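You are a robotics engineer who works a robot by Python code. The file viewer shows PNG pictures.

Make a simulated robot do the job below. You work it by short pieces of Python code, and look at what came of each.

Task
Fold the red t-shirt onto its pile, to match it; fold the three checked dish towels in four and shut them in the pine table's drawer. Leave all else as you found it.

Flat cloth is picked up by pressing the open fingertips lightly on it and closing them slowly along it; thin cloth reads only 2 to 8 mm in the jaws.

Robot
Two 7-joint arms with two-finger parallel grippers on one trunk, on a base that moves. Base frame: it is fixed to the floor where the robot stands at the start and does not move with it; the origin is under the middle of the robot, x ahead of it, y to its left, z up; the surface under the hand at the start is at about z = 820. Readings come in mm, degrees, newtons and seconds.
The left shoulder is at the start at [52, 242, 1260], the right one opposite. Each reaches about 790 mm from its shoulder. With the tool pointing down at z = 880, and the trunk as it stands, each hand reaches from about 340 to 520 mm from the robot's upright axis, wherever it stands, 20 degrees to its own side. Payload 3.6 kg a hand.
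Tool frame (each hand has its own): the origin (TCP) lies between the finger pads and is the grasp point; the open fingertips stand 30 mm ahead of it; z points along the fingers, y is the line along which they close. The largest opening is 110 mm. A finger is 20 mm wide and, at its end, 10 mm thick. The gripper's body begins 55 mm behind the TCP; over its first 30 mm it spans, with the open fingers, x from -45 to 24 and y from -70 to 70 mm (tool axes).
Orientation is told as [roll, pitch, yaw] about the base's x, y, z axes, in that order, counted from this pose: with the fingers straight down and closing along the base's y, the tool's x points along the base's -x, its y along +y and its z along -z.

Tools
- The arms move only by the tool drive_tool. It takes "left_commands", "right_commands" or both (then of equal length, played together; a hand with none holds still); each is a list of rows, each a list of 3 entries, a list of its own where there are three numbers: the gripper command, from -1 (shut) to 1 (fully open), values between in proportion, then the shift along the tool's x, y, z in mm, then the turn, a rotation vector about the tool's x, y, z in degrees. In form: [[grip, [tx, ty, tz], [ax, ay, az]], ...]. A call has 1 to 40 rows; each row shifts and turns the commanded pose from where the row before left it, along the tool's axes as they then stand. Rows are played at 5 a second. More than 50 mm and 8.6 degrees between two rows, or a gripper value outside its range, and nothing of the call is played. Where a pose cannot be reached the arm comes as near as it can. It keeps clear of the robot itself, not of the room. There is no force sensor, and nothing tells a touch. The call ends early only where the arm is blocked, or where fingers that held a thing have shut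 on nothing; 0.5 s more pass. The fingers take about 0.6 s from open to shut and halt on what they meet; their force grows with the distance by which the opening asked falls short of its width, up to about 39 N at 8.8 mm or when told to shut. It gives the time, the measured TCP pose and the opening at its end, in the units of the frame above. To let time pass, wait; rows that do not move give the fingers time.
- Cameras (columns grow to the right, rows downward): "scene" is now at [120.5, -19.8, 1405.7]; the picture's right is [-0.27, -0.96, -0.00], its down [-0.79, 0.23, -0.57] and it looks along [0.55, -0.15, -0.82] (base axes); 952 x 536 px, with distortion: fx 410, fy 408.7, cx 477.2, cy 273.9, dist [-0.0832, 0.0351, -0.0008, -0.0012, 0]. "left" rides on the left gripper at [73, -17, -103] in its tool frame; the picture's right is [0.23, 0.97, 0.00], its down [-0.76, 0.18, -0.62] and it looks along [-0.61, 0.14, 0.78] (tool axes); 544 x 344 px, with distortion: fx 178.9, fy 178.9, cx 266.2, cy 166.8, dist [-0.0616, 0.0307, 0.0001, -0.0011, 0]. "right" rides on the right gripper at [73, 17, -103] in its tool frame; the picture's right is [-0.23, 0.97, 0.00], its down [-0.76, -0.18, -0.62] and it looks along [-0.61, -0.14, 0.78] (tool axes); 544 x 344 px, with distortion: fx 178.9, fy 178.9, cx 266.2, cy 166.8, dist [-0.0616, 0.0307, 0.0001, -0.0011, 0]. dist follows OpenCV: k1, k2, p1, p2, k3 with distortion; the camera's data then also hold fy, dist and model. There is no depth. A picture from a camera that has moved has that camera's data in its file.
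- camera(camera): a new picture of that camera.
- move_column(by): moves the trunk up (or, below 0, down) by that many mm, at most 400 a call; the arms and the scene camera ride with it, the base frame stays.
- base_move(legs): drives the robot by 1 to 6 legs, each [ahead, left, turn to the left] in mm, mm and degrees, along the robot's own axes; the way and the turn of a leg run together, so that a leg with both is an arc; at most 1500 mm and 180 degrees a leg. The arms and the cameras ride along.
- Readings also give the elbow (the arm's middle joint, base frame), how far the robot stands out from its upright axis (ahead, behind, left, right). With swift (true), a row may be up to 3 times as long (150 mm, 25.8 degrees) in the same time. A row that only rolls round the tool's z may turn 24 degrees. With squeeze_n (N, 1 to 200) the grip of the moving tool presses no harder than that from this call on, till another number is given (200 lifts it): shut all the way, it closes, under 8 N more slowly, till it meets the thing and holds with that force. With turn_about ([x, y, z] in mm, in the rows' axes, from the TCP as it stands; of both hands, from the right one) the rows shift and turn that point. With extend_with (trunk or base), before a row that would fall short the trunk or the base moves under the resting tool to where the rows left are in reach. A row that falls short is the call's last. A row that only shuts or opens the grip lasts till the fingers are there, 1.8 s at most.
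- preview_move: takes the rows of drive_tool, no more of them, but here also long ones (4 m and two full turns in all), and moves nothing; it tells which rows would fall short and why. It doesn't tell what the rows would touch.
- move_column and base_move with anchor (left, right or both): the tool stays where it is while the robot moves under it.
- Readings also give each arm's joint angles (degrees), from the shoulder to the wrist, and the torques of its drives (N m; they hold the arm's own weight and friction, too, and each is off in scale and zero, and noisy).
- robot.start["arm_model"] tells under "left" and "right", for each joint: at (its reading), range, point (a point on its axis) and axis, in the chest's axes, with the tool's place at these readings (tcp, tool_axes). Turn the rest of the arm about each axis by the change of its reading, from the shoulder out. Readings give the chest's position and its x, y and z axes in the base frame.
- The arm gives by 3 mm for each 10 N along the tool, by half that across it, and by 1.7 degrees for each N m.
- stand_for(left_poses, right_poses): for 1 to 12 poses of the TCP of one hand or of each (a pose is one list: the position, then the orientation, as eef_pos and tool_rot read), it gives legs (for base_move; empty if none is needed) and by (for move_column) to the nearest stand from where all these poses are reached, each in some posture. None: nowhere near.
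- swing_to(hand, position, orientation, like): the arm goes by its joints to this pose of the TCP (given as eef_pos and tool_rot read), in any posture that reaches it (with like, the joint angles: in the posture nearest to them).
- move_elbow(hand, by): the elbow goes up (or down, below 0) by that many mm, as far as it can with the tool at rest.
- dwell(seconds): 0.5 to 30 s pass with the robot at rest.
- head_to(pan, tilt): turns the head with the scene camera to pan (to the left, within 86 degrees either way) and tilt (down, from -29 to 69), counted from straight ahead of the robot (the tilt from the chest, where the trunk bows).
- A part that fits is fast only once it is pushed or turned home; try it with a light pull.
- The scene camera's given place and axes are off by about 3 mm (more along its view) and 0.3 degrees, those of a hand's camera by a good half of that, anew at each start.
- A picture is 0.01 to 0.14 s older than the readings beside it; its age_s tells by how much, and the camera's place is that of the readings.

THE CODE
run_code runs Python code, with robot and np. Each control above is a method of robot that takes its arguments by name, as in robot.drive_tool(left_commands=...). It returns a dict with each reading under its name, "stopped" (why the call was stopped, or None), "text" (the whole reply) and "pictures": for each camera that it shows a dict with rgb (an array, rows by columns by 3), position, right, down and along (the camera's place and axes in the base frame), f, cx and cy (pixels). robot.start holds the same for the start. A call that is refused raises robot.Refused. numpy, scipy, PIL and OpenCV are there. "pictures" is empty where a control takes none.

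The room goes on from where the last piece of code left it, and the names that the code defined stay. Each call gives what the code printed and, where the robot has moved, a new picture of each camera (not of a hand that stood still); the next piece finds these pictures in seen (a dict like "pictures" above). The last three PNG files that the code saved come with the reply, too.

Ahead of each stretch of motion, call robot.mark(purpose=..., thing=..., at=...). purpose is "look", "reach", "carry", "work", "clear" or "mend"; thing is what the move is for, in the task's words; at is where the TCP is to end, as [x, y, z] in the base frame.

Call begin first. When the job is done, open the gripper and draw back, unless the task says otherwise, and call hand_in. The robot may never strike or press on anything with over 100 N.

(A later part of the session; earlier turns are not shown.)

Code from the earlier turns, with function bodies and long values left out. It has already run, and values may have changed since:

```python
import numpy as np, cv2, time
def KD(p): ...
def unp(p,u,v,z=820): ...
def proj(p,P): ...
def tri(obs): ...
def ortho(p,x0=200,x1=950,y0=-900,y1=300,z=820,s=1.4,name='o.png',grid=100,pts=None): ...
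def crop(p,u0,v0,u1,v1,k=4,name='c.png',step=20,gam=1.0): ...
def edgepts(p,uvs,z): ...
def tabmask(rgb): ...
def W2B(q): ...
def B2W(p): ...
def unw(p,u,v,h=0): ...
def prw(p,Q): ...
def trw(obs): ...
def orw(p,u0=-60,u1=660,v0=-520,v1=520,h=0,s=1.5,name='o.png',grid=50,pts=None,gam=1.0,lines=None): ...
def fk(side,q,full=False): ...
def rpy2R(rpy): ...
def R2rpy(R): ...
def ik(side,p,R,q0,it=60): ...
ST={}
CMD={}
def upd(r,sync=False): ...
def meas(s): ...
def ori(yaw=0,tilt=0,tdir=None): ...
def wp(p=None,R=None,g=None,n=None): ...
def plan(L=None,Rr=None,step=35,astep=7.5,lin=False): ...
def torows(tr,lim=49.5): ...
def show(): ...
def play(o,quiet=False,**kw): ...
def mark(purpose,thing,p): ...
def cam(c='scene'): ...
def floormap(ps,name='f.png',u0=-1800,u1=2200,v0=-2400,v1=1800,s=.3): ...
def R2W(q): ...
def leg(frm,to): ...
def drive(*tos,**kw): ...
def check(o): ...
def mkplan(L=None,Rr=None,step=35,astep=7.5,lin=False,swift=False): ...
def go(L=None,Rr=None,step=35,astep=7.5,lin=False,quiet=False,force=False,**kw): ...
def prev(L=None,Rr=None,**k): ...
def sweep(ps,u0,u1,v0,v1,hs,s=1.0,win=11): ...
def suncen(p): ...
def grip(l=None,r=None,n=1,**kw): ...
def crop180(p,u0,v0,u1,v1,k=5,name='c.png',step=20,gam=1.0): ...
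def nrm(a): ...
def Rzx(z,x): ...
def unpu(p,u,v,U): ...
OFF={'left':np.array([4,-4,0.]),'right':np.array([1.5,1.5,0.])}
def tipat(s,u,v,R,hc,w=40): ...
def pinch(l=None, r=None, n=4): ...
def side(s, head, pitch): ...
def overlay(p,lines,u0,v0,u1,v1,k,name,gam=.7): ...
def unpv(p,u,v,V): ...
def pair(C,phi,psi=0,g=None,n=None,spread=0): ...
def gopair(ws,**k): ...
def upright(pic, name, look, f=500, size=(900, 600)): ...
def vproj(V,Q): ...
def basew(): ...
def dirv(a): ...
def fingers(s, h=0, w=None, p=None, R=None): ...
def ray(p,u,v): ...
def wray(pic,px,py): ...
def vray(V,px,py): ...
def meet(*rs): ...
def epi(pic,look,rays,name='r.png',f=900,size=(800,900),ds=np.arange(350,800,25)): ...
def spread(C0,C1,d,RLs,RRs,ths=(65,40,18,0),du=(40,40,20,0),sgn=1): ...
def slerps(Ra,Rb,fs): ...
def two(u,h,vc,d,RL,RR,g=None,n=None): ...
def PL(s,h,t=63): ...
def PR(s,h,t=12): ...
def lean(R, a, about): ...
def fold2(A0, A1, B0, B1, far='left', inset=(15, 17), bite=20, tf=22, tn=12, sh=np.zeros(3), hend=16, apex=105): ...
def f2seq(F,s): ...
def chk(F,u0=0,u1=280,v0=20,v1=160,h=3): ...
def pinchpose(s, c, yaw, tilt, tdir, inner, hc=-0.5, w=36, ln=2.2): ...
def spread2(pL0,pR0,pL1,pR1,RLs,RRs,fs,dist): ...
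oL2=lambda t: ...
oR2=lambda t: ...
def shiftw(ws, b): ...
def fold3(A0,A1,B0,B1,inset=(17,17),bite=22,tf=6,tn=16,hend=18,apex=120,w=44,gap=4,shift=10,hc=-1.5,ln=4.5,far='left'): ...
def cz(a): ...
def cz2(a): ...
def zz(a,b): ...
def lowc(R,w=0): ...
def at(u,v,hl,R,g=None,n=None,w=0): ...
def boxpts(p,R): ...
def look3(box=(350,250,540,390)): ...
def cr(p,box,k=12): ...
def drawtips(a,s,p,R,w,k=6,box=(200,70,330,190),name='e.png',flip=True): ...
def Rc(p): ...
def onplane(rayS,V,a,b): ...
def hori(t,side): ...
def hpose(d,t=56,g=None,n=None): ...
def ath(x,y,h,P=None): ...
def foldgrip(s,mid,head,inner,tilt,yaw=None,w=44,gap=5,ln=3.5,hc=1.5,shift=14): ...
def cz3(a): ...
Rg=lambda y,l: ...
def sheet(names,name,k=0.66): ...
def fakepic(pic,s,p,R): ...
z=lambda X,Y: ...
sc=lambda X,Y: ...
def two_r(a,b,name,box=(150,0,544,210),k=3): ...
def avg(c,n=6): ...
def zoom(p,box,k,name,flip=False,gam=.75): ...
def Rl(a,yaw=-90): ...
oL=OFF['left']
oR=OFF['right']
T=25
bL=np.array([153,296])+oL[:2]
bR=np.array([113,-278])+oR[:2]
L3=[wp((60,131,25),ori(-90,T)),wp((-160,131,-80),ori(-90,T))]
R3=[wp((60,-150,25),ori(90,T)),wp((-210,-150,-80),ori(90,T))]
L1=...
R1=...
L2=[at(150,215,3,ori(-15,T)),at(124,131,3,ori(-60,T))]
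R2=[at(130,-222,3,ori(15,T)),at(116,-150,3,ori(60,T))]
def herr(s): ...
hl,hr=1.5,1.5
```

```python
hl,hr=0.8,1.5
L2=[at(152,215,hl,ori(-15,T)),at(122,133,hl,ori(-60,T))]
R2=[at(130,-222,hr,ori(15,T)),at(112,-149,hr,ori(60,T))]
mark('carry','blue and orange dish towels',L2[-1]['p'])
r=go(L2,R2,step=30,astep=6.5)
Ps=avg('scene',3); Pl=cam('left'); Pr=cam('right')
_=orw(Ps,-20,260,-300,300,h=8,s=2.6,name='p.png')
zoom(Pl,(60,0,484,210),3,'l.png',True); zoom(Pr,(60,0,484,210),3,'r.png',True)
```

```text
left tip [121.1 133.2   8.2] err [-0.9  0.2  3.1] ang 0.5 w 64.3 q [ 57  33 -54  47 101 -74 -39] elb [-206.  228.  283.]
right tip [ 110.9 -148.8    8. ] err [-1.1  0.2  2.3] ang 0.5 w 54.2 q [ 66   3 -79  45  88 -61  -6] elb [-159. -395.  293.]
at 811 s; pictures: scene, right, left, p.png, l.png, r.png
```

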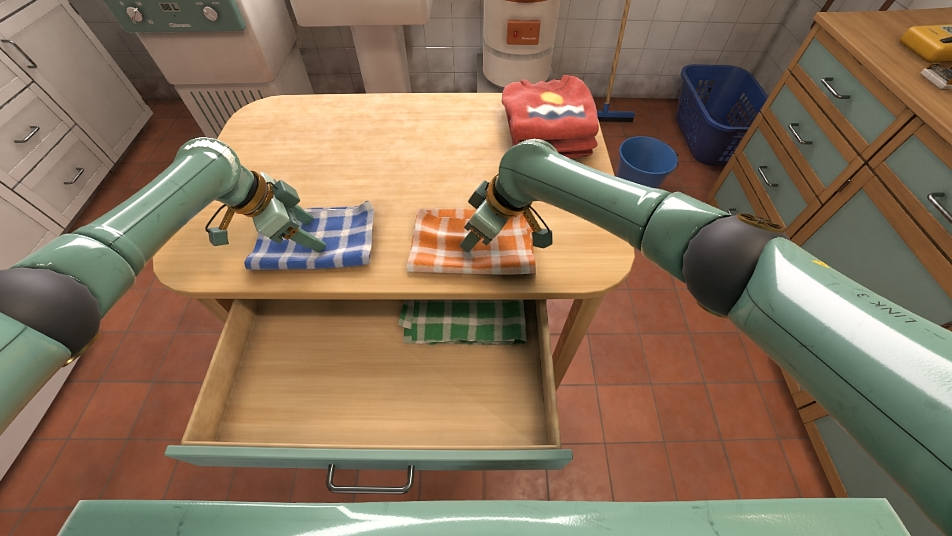

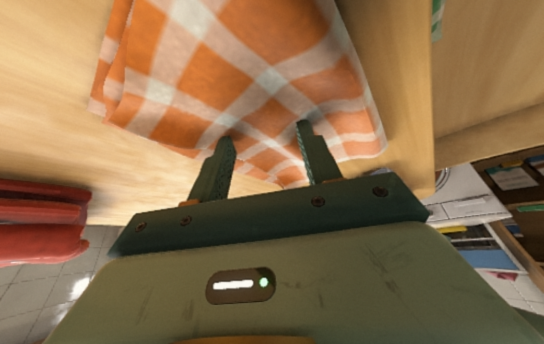

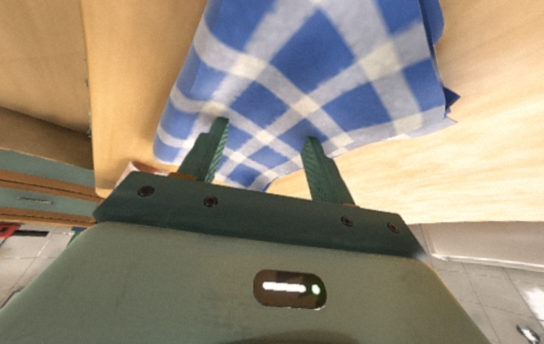

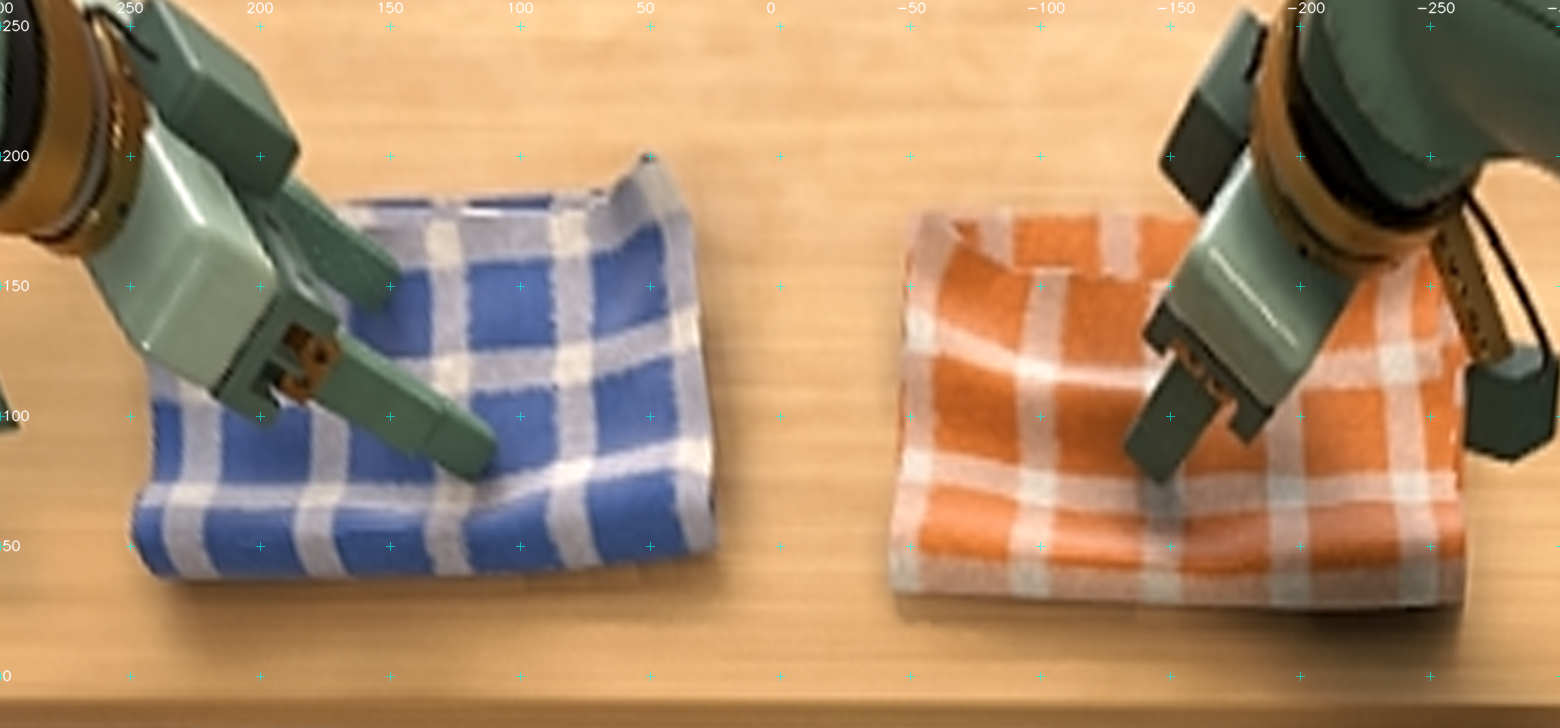

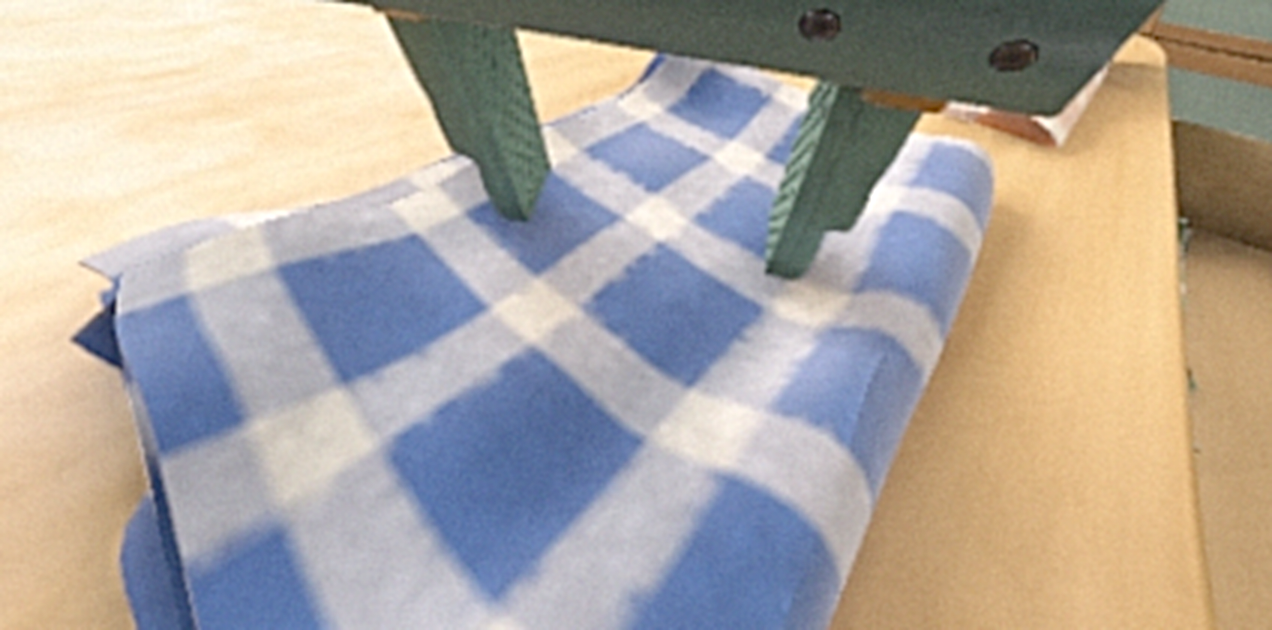

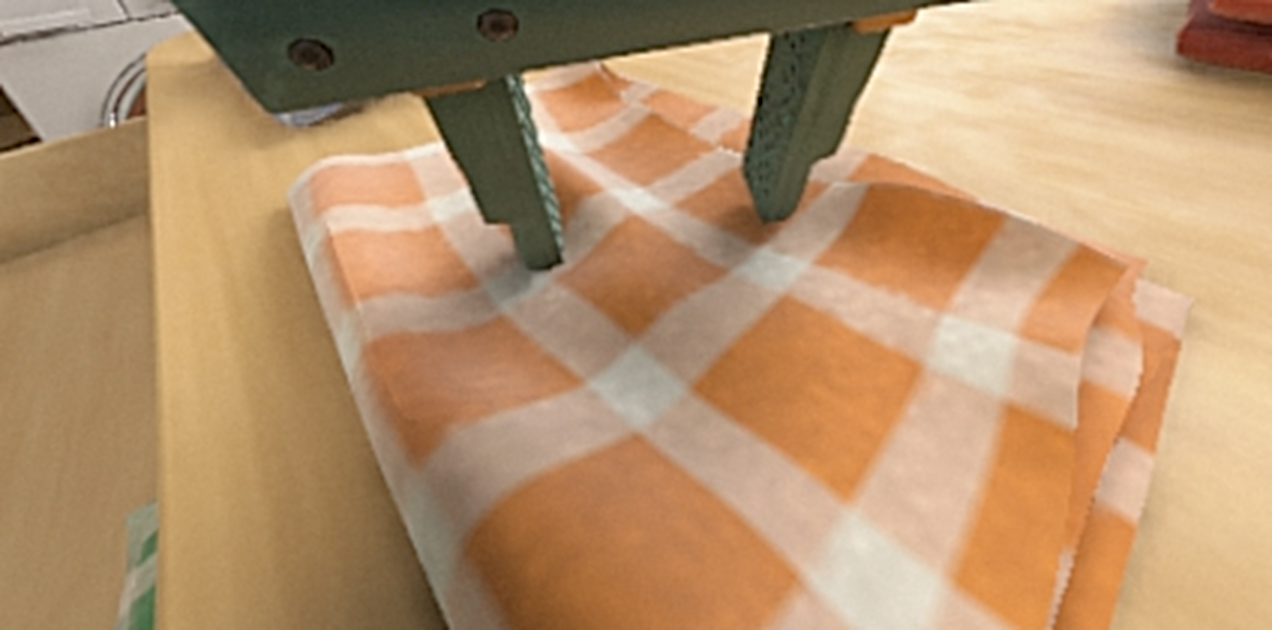

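```python
gL=foldgrip('left',(40,136),-90,0,15,w=37,gap=5,ln=1.5,hc=0.0,shift=15)
gR=foldgrip('right',(28,-153),90,0,15,w=37,gap=5,ln=1.5,hc=0.3,shift=15)
print(gL['down']['p'],gR['down']['p'])
La=[at(118,133,32,ori(-64,T),n=2),wp(gL['down']['p']+[4,0,36],gL['pre']['R'],g=37,n=4),wp(gL['down']['p']+[0,0,24],n=1)]
Ra_=[at(108,-149,32,ori(64,T),n=2),wp(gR['down']['p']+[4,0,36],gR['pre']['R'],g=37,n=4),wp(gR['down']['p']+[0,0,24],n=1)]
def dragoff(v,yaw,uend,ln_end):
    Q=lambda a: lean(ori(yaw,15),-a,(0,1,0))
    return [wp((25,v,20),Q(6)),wp((-55,v,14),Q(10)),wp((-95,v,-33),Q(10)),wp((-128,v,-61),Q(8)),wp((uend,v,-83),Q(ln_end))]
DL=dragoff(132,-90,-165,6); DR=dragoff(-151,90,-180,2)
if prev(La+[gL['down']]+DL,Ra_+[gR['down']]+DR):
    mark('reach','blue and orange dish towels',gL['down']['p'])
    r=go(La,Ra_)
    Pl=avg('left',2); Pr=avg('right',2)
    drawtips(Pl,'left',gL['down']['p']+[0,0,4],gL['pre']['R'],37,k=5,box=(150,10,390,190),name='l.png')
    drawtips(Pr,'right',gR['down']['p']+[0,0,4],gR['pre']['R'],37,k=5,box=(150,10,390,190),name='r.png')
```

```text
[ 57.5 132.    3.3] [  43.  -151.5    3.6]
19 rows: every row is in reach
left tip [ 57.1 132.7  29. ] err [-0.4  0.7  1.7] ang 0.2 w 36.5 q [ 57  41 -60  66 104 -90 -46] elb [-224.  263.  296.]
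right tip [  41.5 -150.9   27.7] err [-1.5  0.6  0.1] ang 0.2 w 37.2 q [ 69   8 -84  61  96 -78 -16] elb [-153. -420.  305.]
at 813 s; pictures: scene, right, left, l.png, r.png
```

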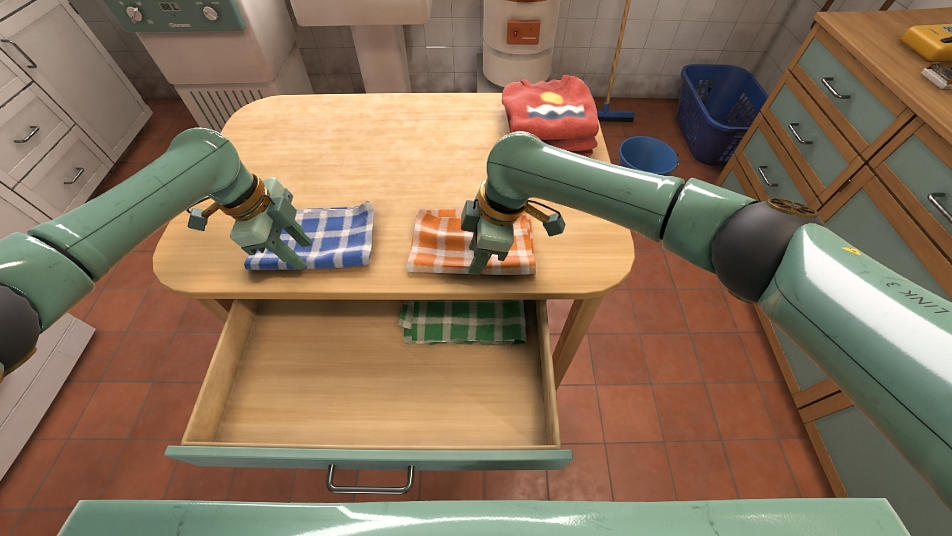

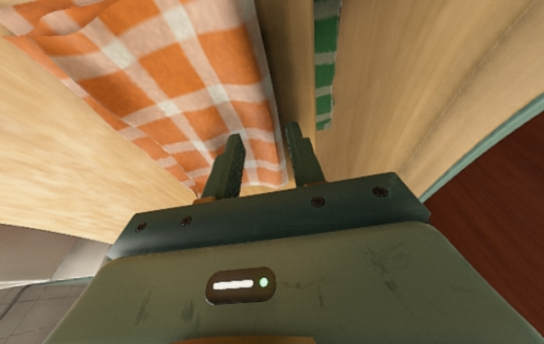

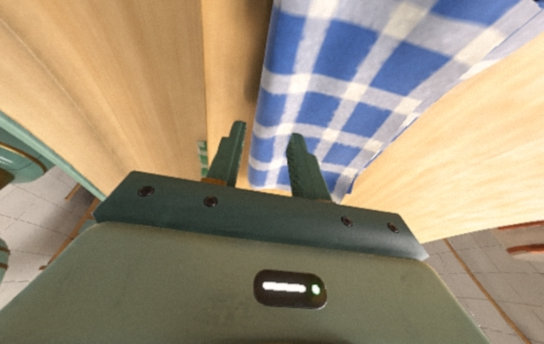

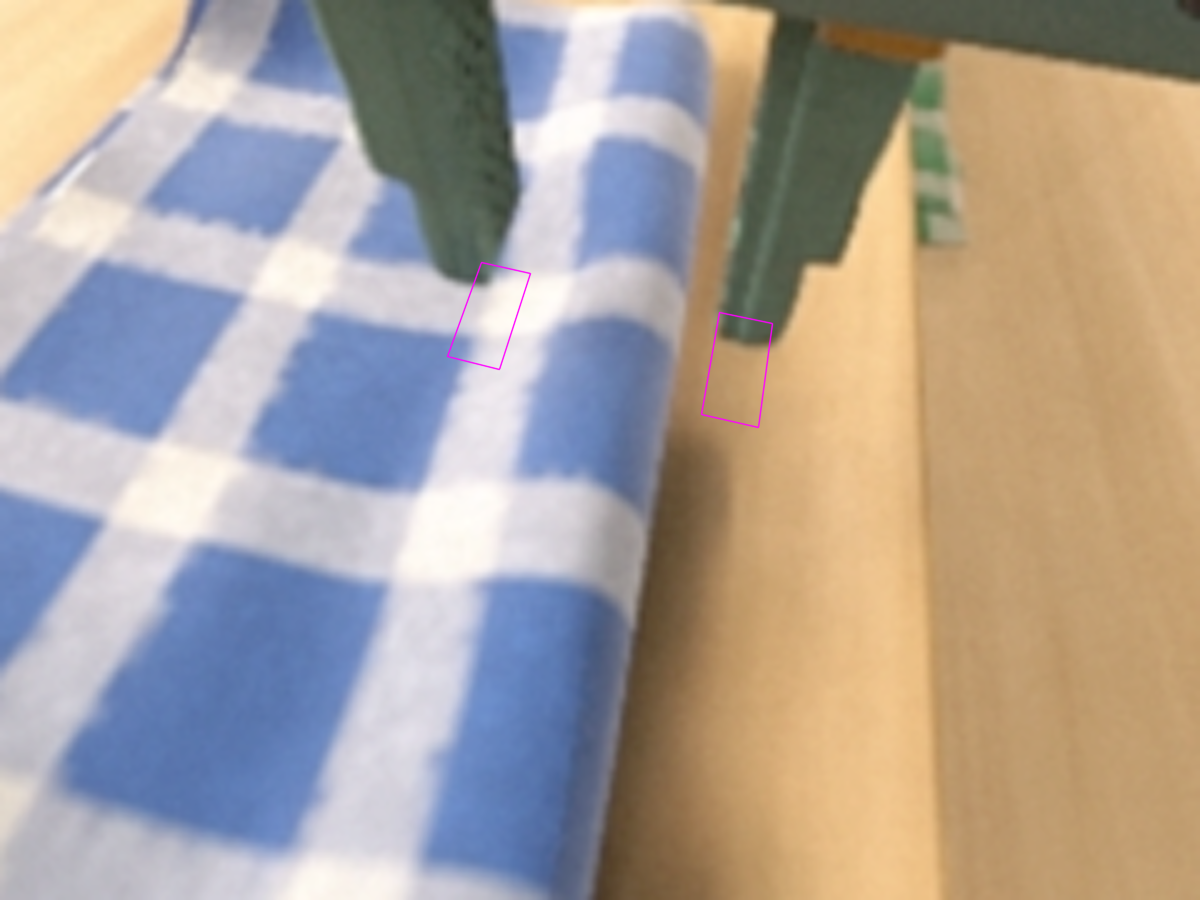

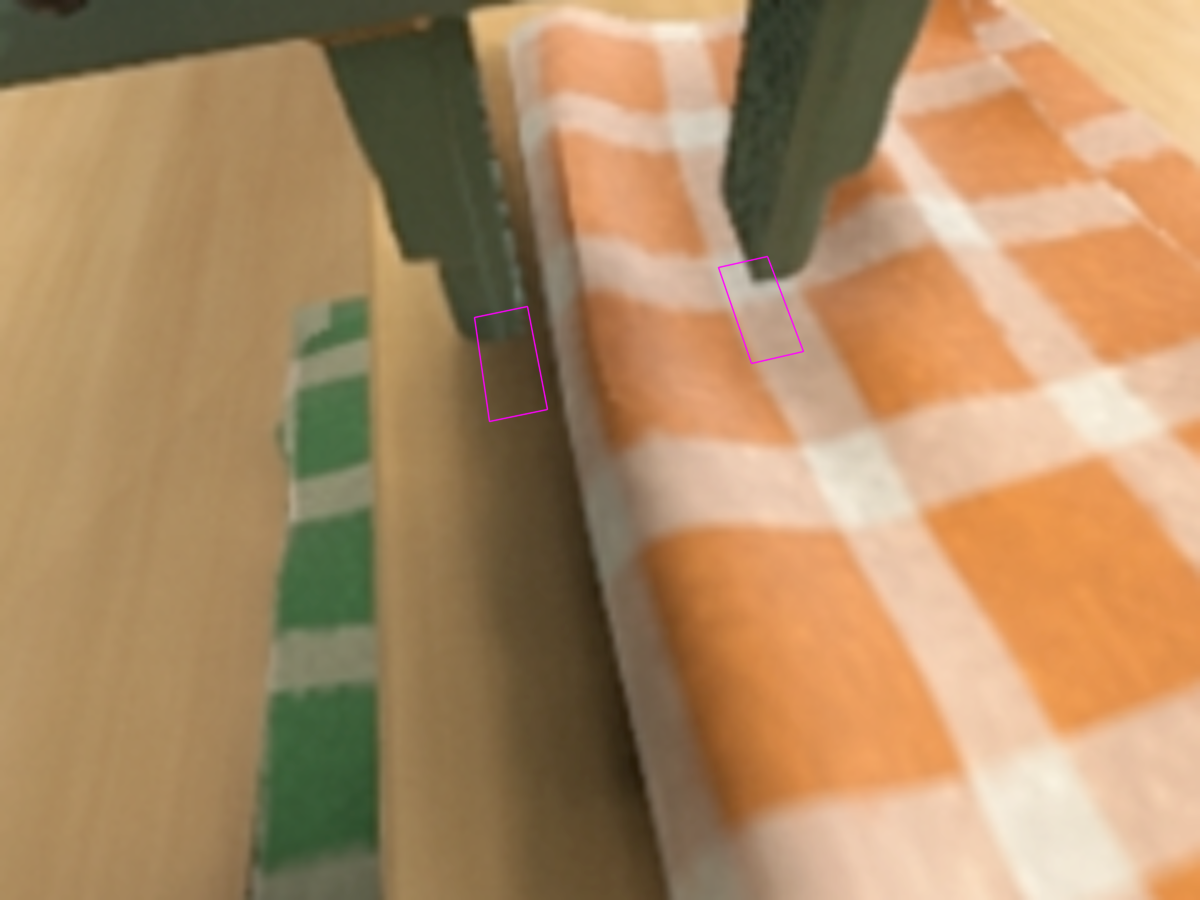

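```python
dL=gL['down']['p'].copy(); dR=gR['down']['p']+[-1.5,0,0]
r=go([wp(dL,n=3)],[wp(dR,g=40,n=3)])
eL,eR=herr('left'),herr('right'); print(eL,eR)
Pl=cam('left'); Pr=cam('right')
if eL>2.2 and eR>1.7:
    r=go([wp(dL+[15,0,0.4],g=0,n=6),wp(n=1)],[wp(dR+[16,0,0.4],g=0,n=6),wp(n=1)],lin=True)
    Pl=cam('left'); Pr=cam('right')
drawtips(Pl,'left',*meas('left'),ST['left_width'],k=5,box=(150,10,390,190),name='l.png')
drawtips(Pr,'right',*meas('right'),ST['right_width'],k=5,box=(150,10,390,190),name='r.png')
```

```text
left tip [ 56.8 131.9   5.9] err [-0.7 -0.1  2.5] ang 0.3 w 36.5 q [ 55  38 -59  62 102 -87 -50] elb [-223.  253.  286.]
right tip [  40.1 -151.8    5.6] err [-1.4 -0.3  1.9] ang 0.3 w 40.2 q [ 67   7 -84  58  95 -76 -20] elb [-158. -413.  294.]
2.528900863597178 1.9167665779060412
left tip [ 71.3 132.6   5.8] err [-1.2  0.6  2. ] ang 0.3 w 2.1 q [ 57  36 -59  56 102 -88 -53] elb [-211.  240.  288.]
right tip [  55.3 -150.8    5.5] err [-2.2  0.7  1.5] ang 0.2 w 2.2 q [ 67   3 -83  50  96 -76 -24] elb [-156. -394.  298.]
at 815 s; pictures: scene, right, left, l.png, r.png
```

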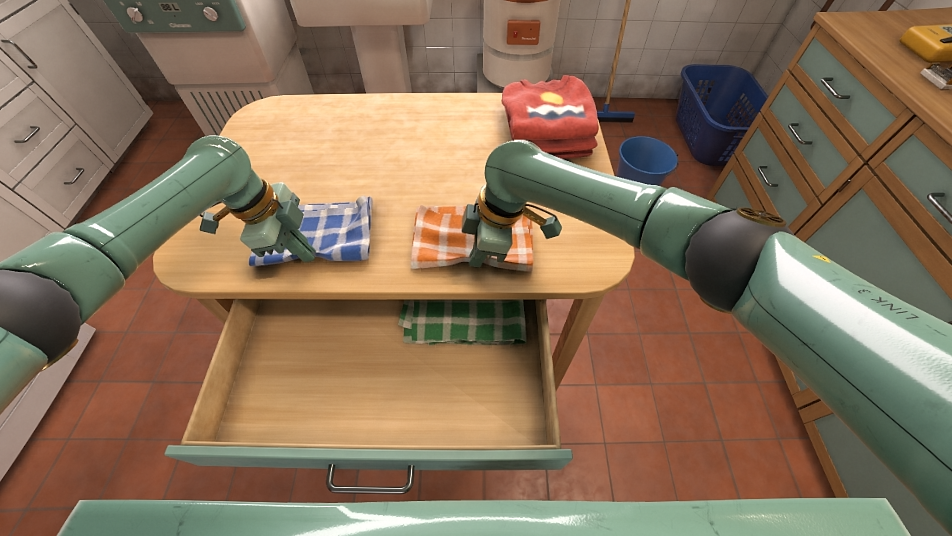

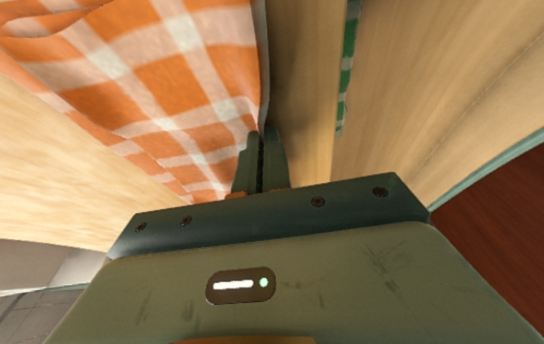

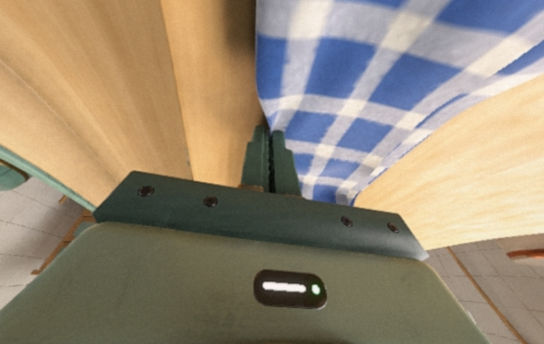

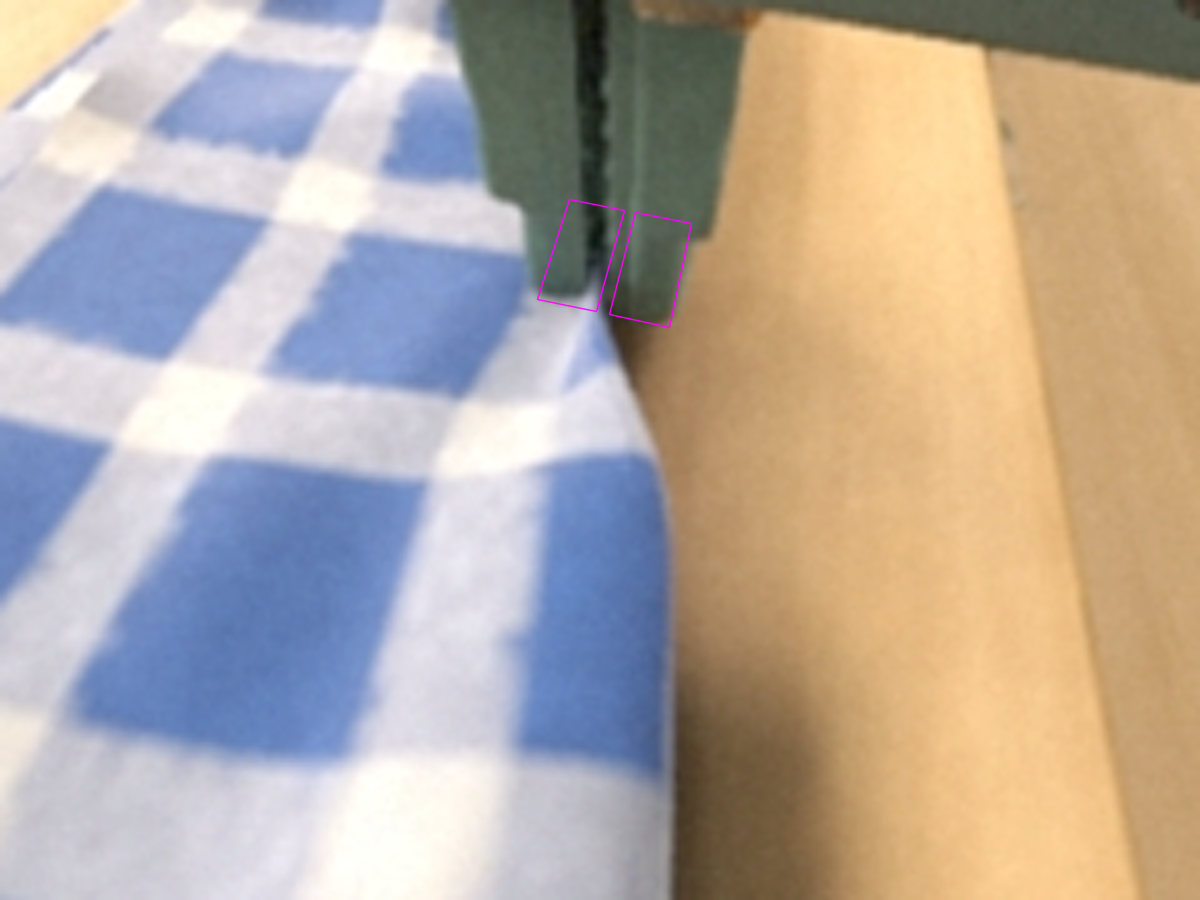

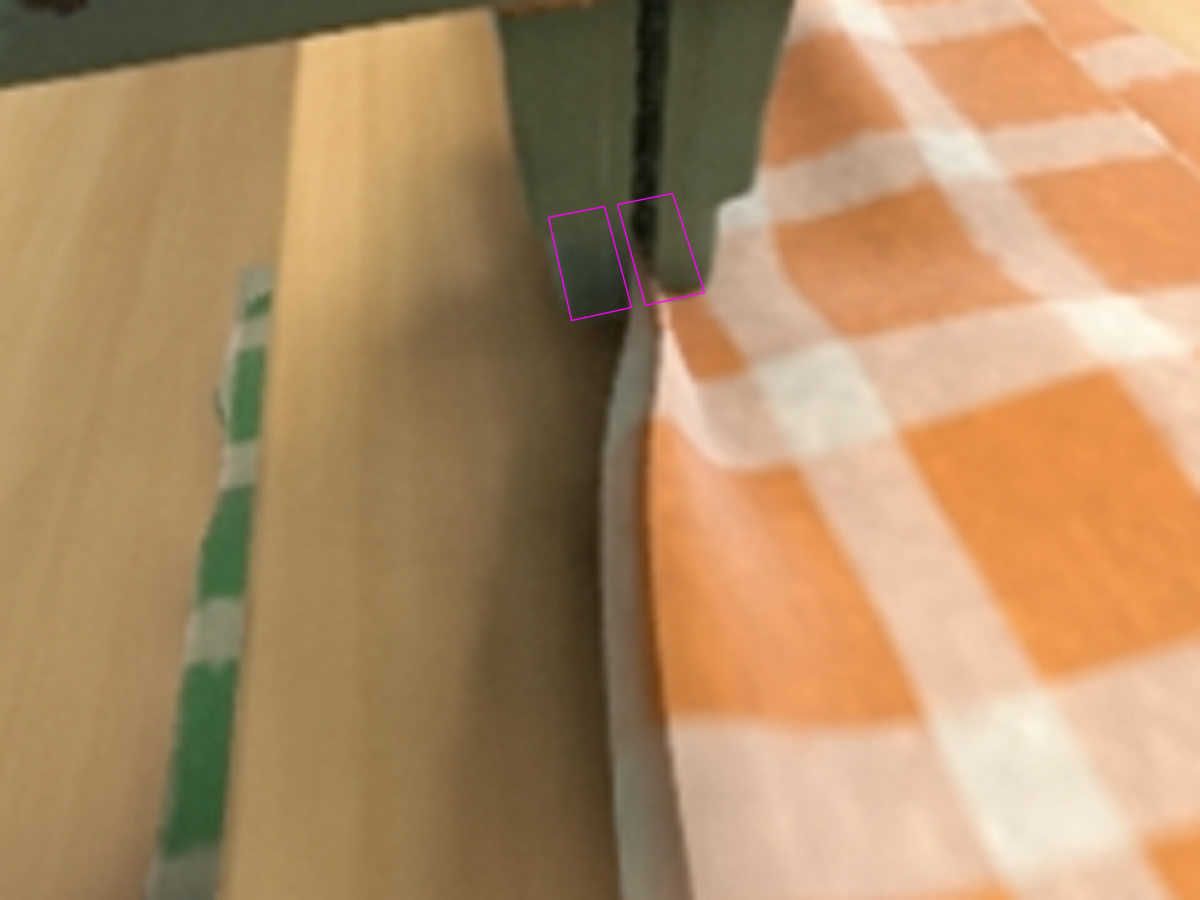

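```python
def dragoff(v,yaw,uend,ln_end):
    Q=lambda a: lean(ori(yaw,15),-a,(0,1,0))
    return [wp((30,v,18),Q(5),n=2),wp((-50,v,14),Q(10),n=3),wp((-100,v,-30),Q(10),n=3),wp((-138,v,-58),Q(8),n=2),wp((uend,v,-84),Q(ln_end),n=3)]
DL=dragoff(132,-90,-175,5); DR=dragoff(-150,90,-190,2)
if prev(DL,DR):
    mark('carry','blue and orange dish towels',DL[-1]['p'])
    r=go(DL[:2],DR[:2])
    Ps=avg('scene',2); Pl=cam('left'); Pr=cam('right')
    zoom(Ps,(180,200,600,380),3,'c.png',gam=1)
    zoom(Pl,(100,0,500,210),3,'l.png',True); zoom(Pr,(44,0,444,210),3,'r.png',True)
```

```text
13 rows: every row is in reach
left tip [-50.2 132.2  14.9] err [-0.2  0.2  0.9] ang 0.3 w 2.1 q [ 39  61 -58 103  88 -71 -36] elb [-322.  339.  304.]
right tip [ -51.  -149.5   13.7] err [-1.   0.5 -0.3] ang 0.3 w 2.2 q [ 66  19 -93  94  75 -74  10] elb [-170. -477.  288.]
at 817 s; pictures: scene, right, left, c.png, l.png, r.png
```

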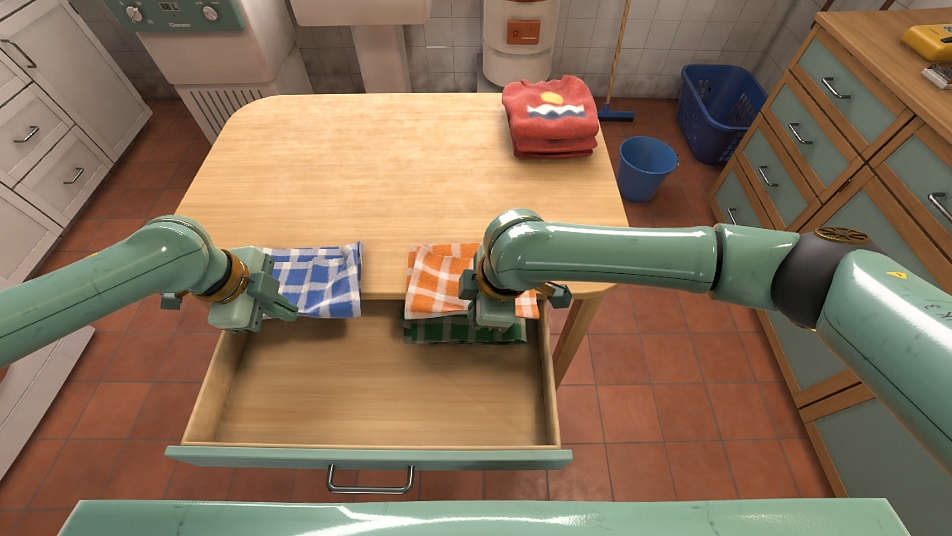

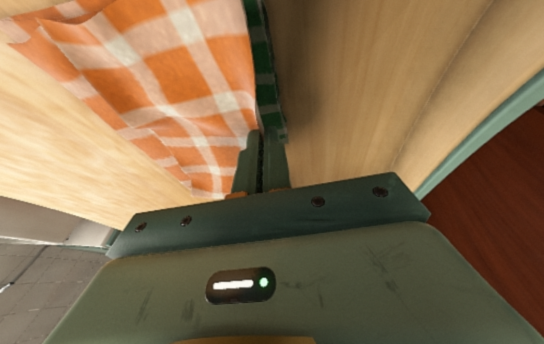

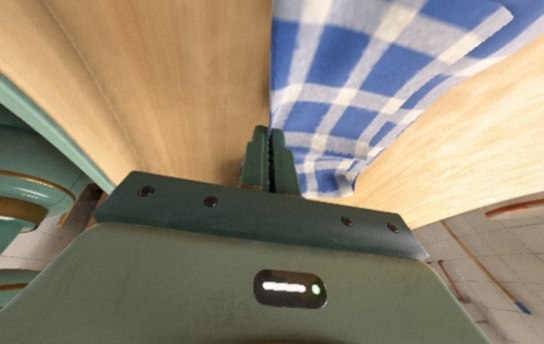

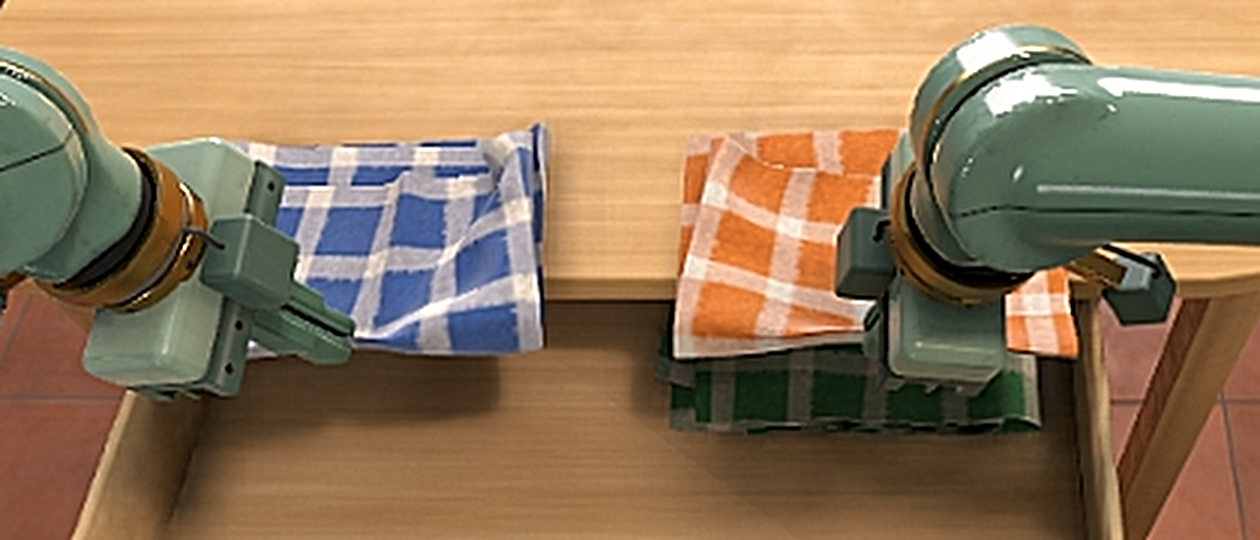

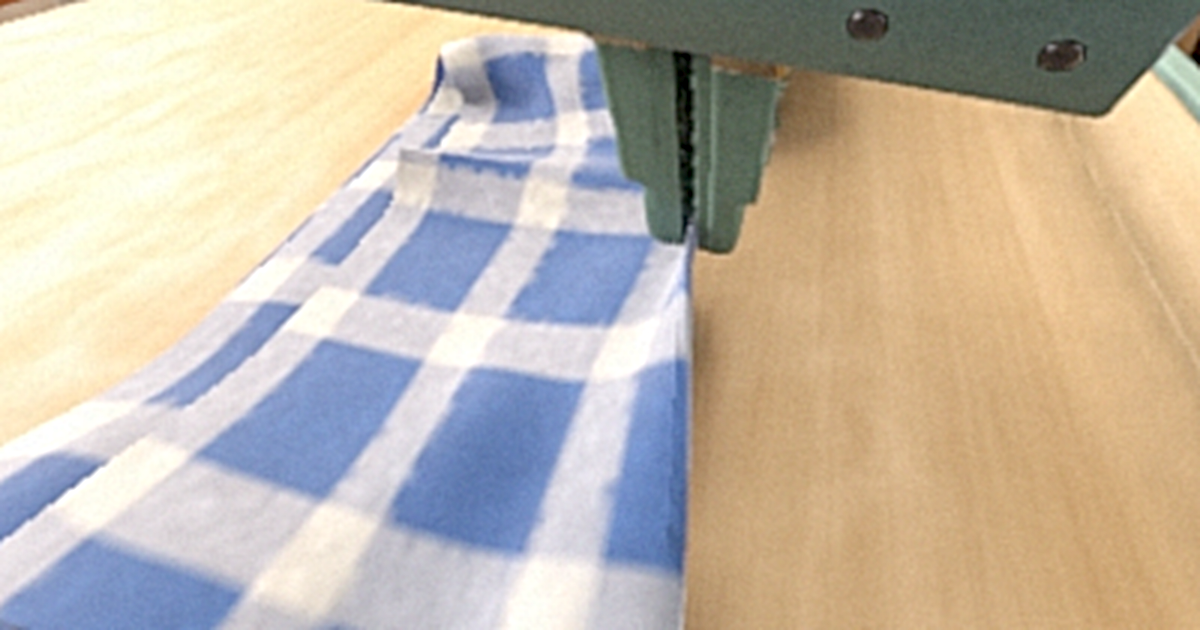

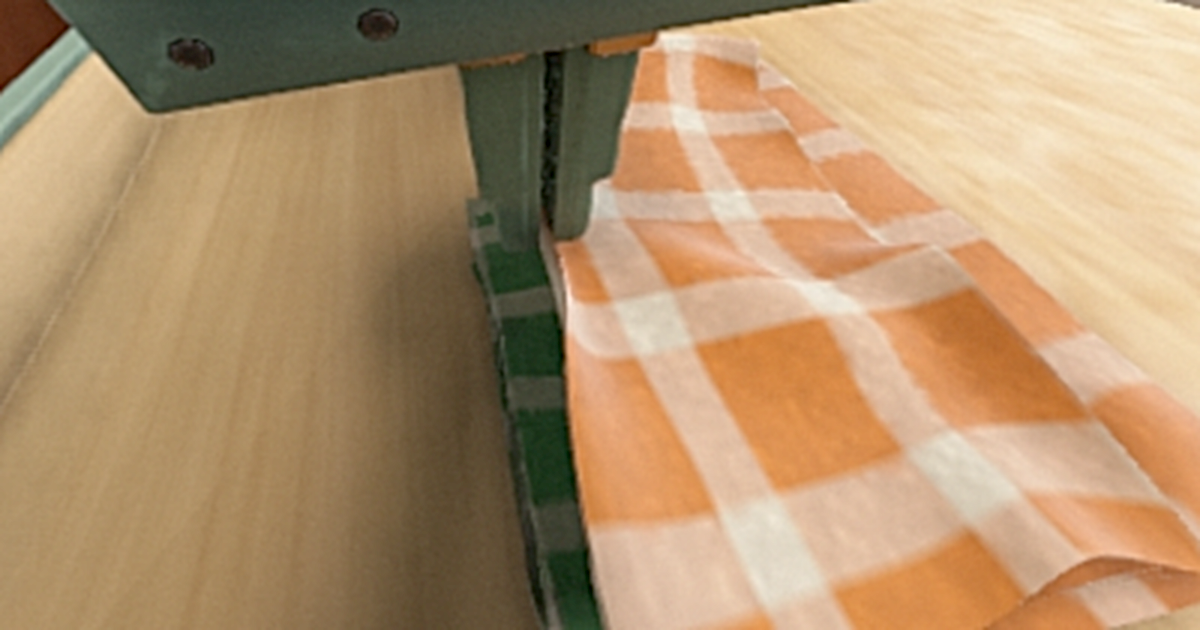

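```python
r=go(DL[2:],DR[2:])
Ps=avg('scene',2); Pl=cam('left'); Pr=cam('right')
zoom(Ps,(180,270,600,470),3,'c.png',gam=.9)
zoom(Pl,(100,0,544,210),3,'l.png',True); zoom(Pr,(0,0,444,210),3,'r.png',True)
```

```text
left tip [-175.9  133.   -82.3] err [-0.9  1.   1.7] ang 0.3 w 2.1 q [ 21  64 -63 106  72 -53 -36] elb [-376.  349.  291.]
right tip [-191.5 -149.6  -83.6] err [-1.5  0.4  0.4] ang 0.2 w 2.1 q [  50   19 -100   98   61  -71   20] elb [-222. -479.  222.]
at 819 s; pictures: scene, right, left, c.png, l.png, r.png
```

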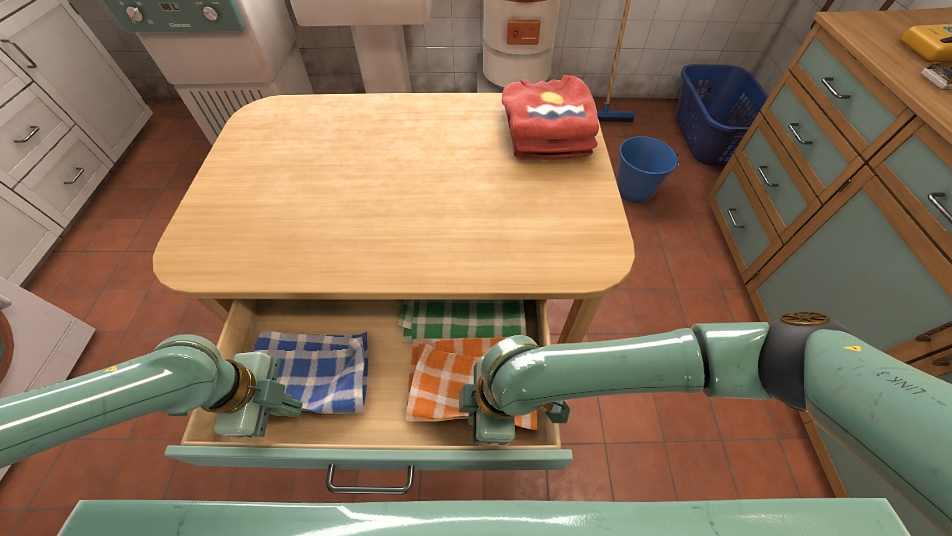

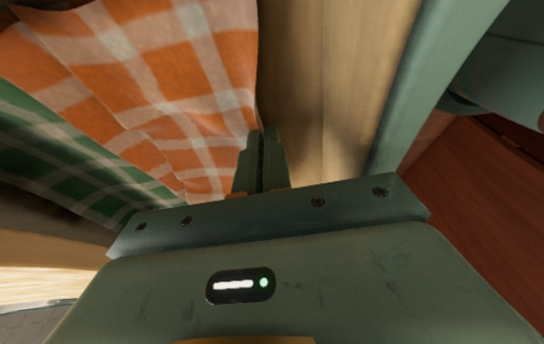

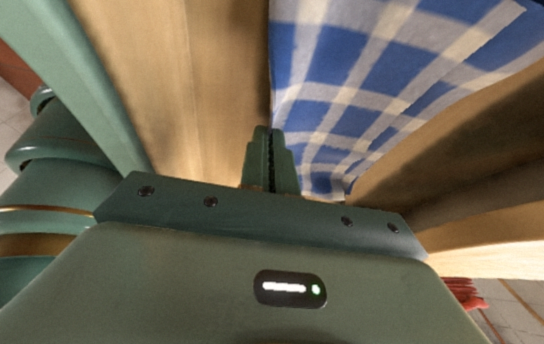

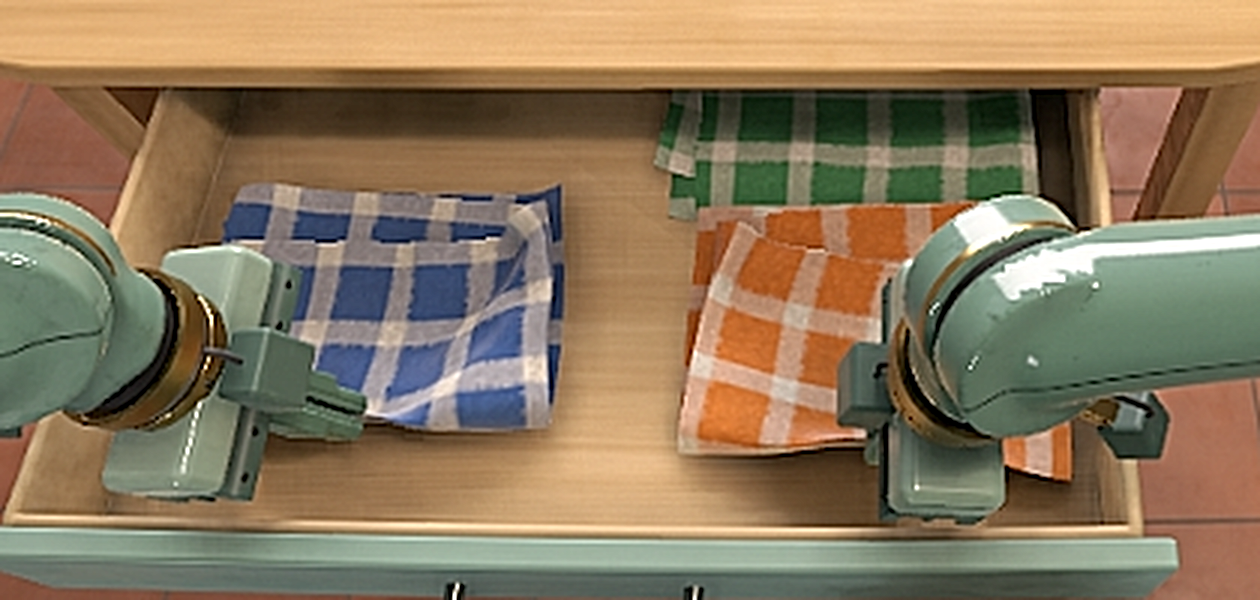

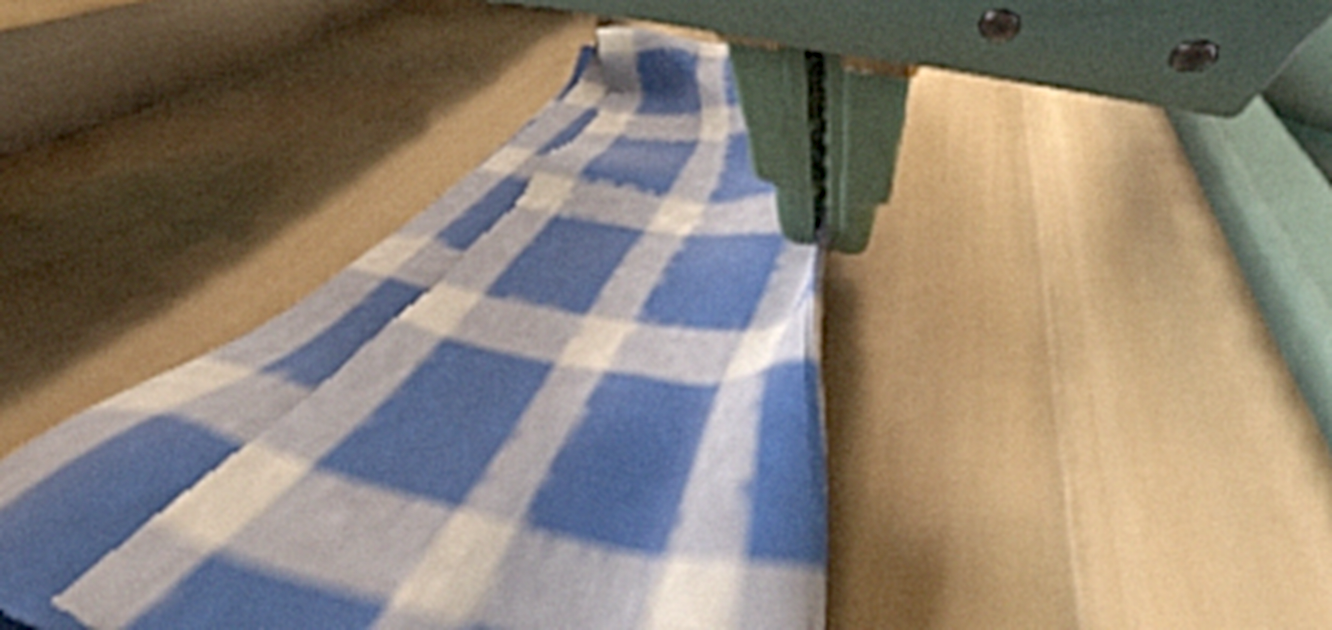

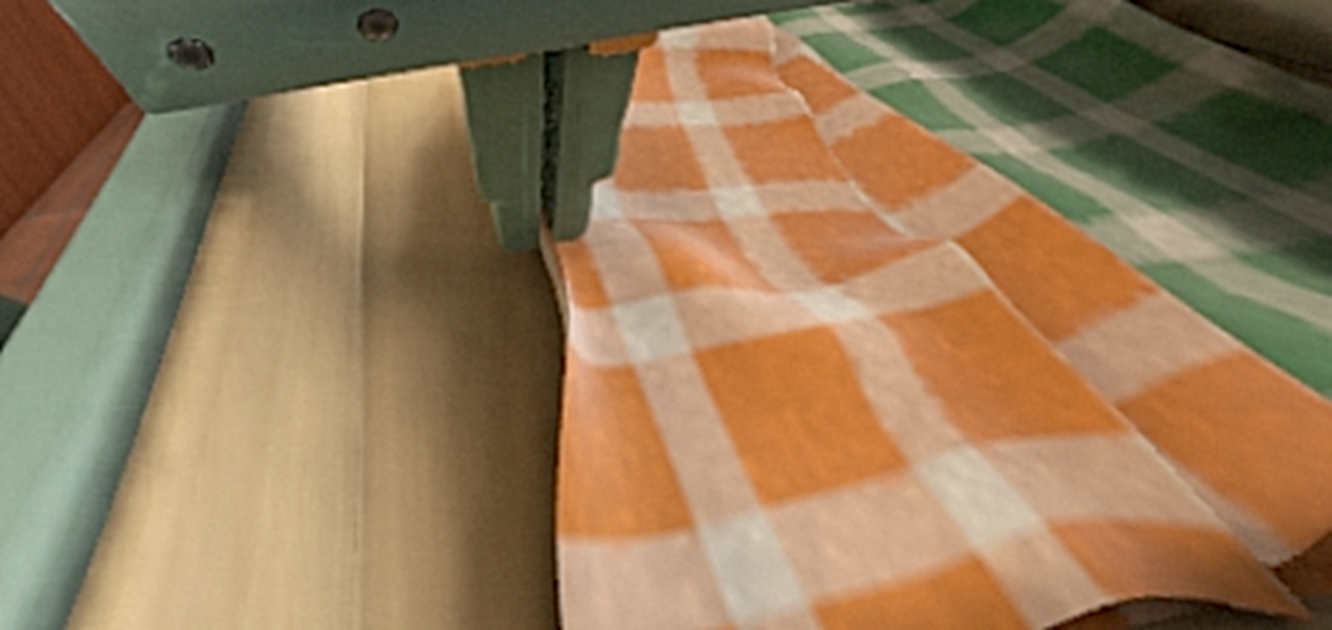

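```python
QL=lambda a: lean(ori(-90,15),-a,(0,1,0)); QR=lambda a: lean(ori(90,15),-a,(0,1,0))
Ps0=Ps
mark('work','blue and orange dish towels',(-147,132,-92))
r=go([wp((-168,132,-92),QL(8),n=2),wp((-146,132,-92),QL(13),n=3)],[wp((-184,-150,-90),QR(4),n=2),wp((-166,-150,-90),QR(9),n=3)])
Ps=avg('scene',2); Pl=cam('left'); Pr=cam('right')
zoom(Ps,(180,270,600,470),3,'c.png',gam=.9)
zoom(Pl,(100,0,544,210),3,'l.png',True); zoom(Pr,(0,0,444,210),3,'r.png',True)
```

```text
left tip [-146.2  132.9  -90.7] err [-0.2  0.9  1.3] ang 0.2 w 2.1 q [ 19  62 -61 104  61 -46 -36] elb [-377.  343.  280.]
right tip [-167.7 -150.   -90.1] err [-1.7 -0.  -0.1] ang 0.3 w 2.2 q [  49   19 -100   97   52  -70   21] elb [-227. -478.  218.]
at 821 s; pictures: scene, right, left, c.png, l.png, r.png
```

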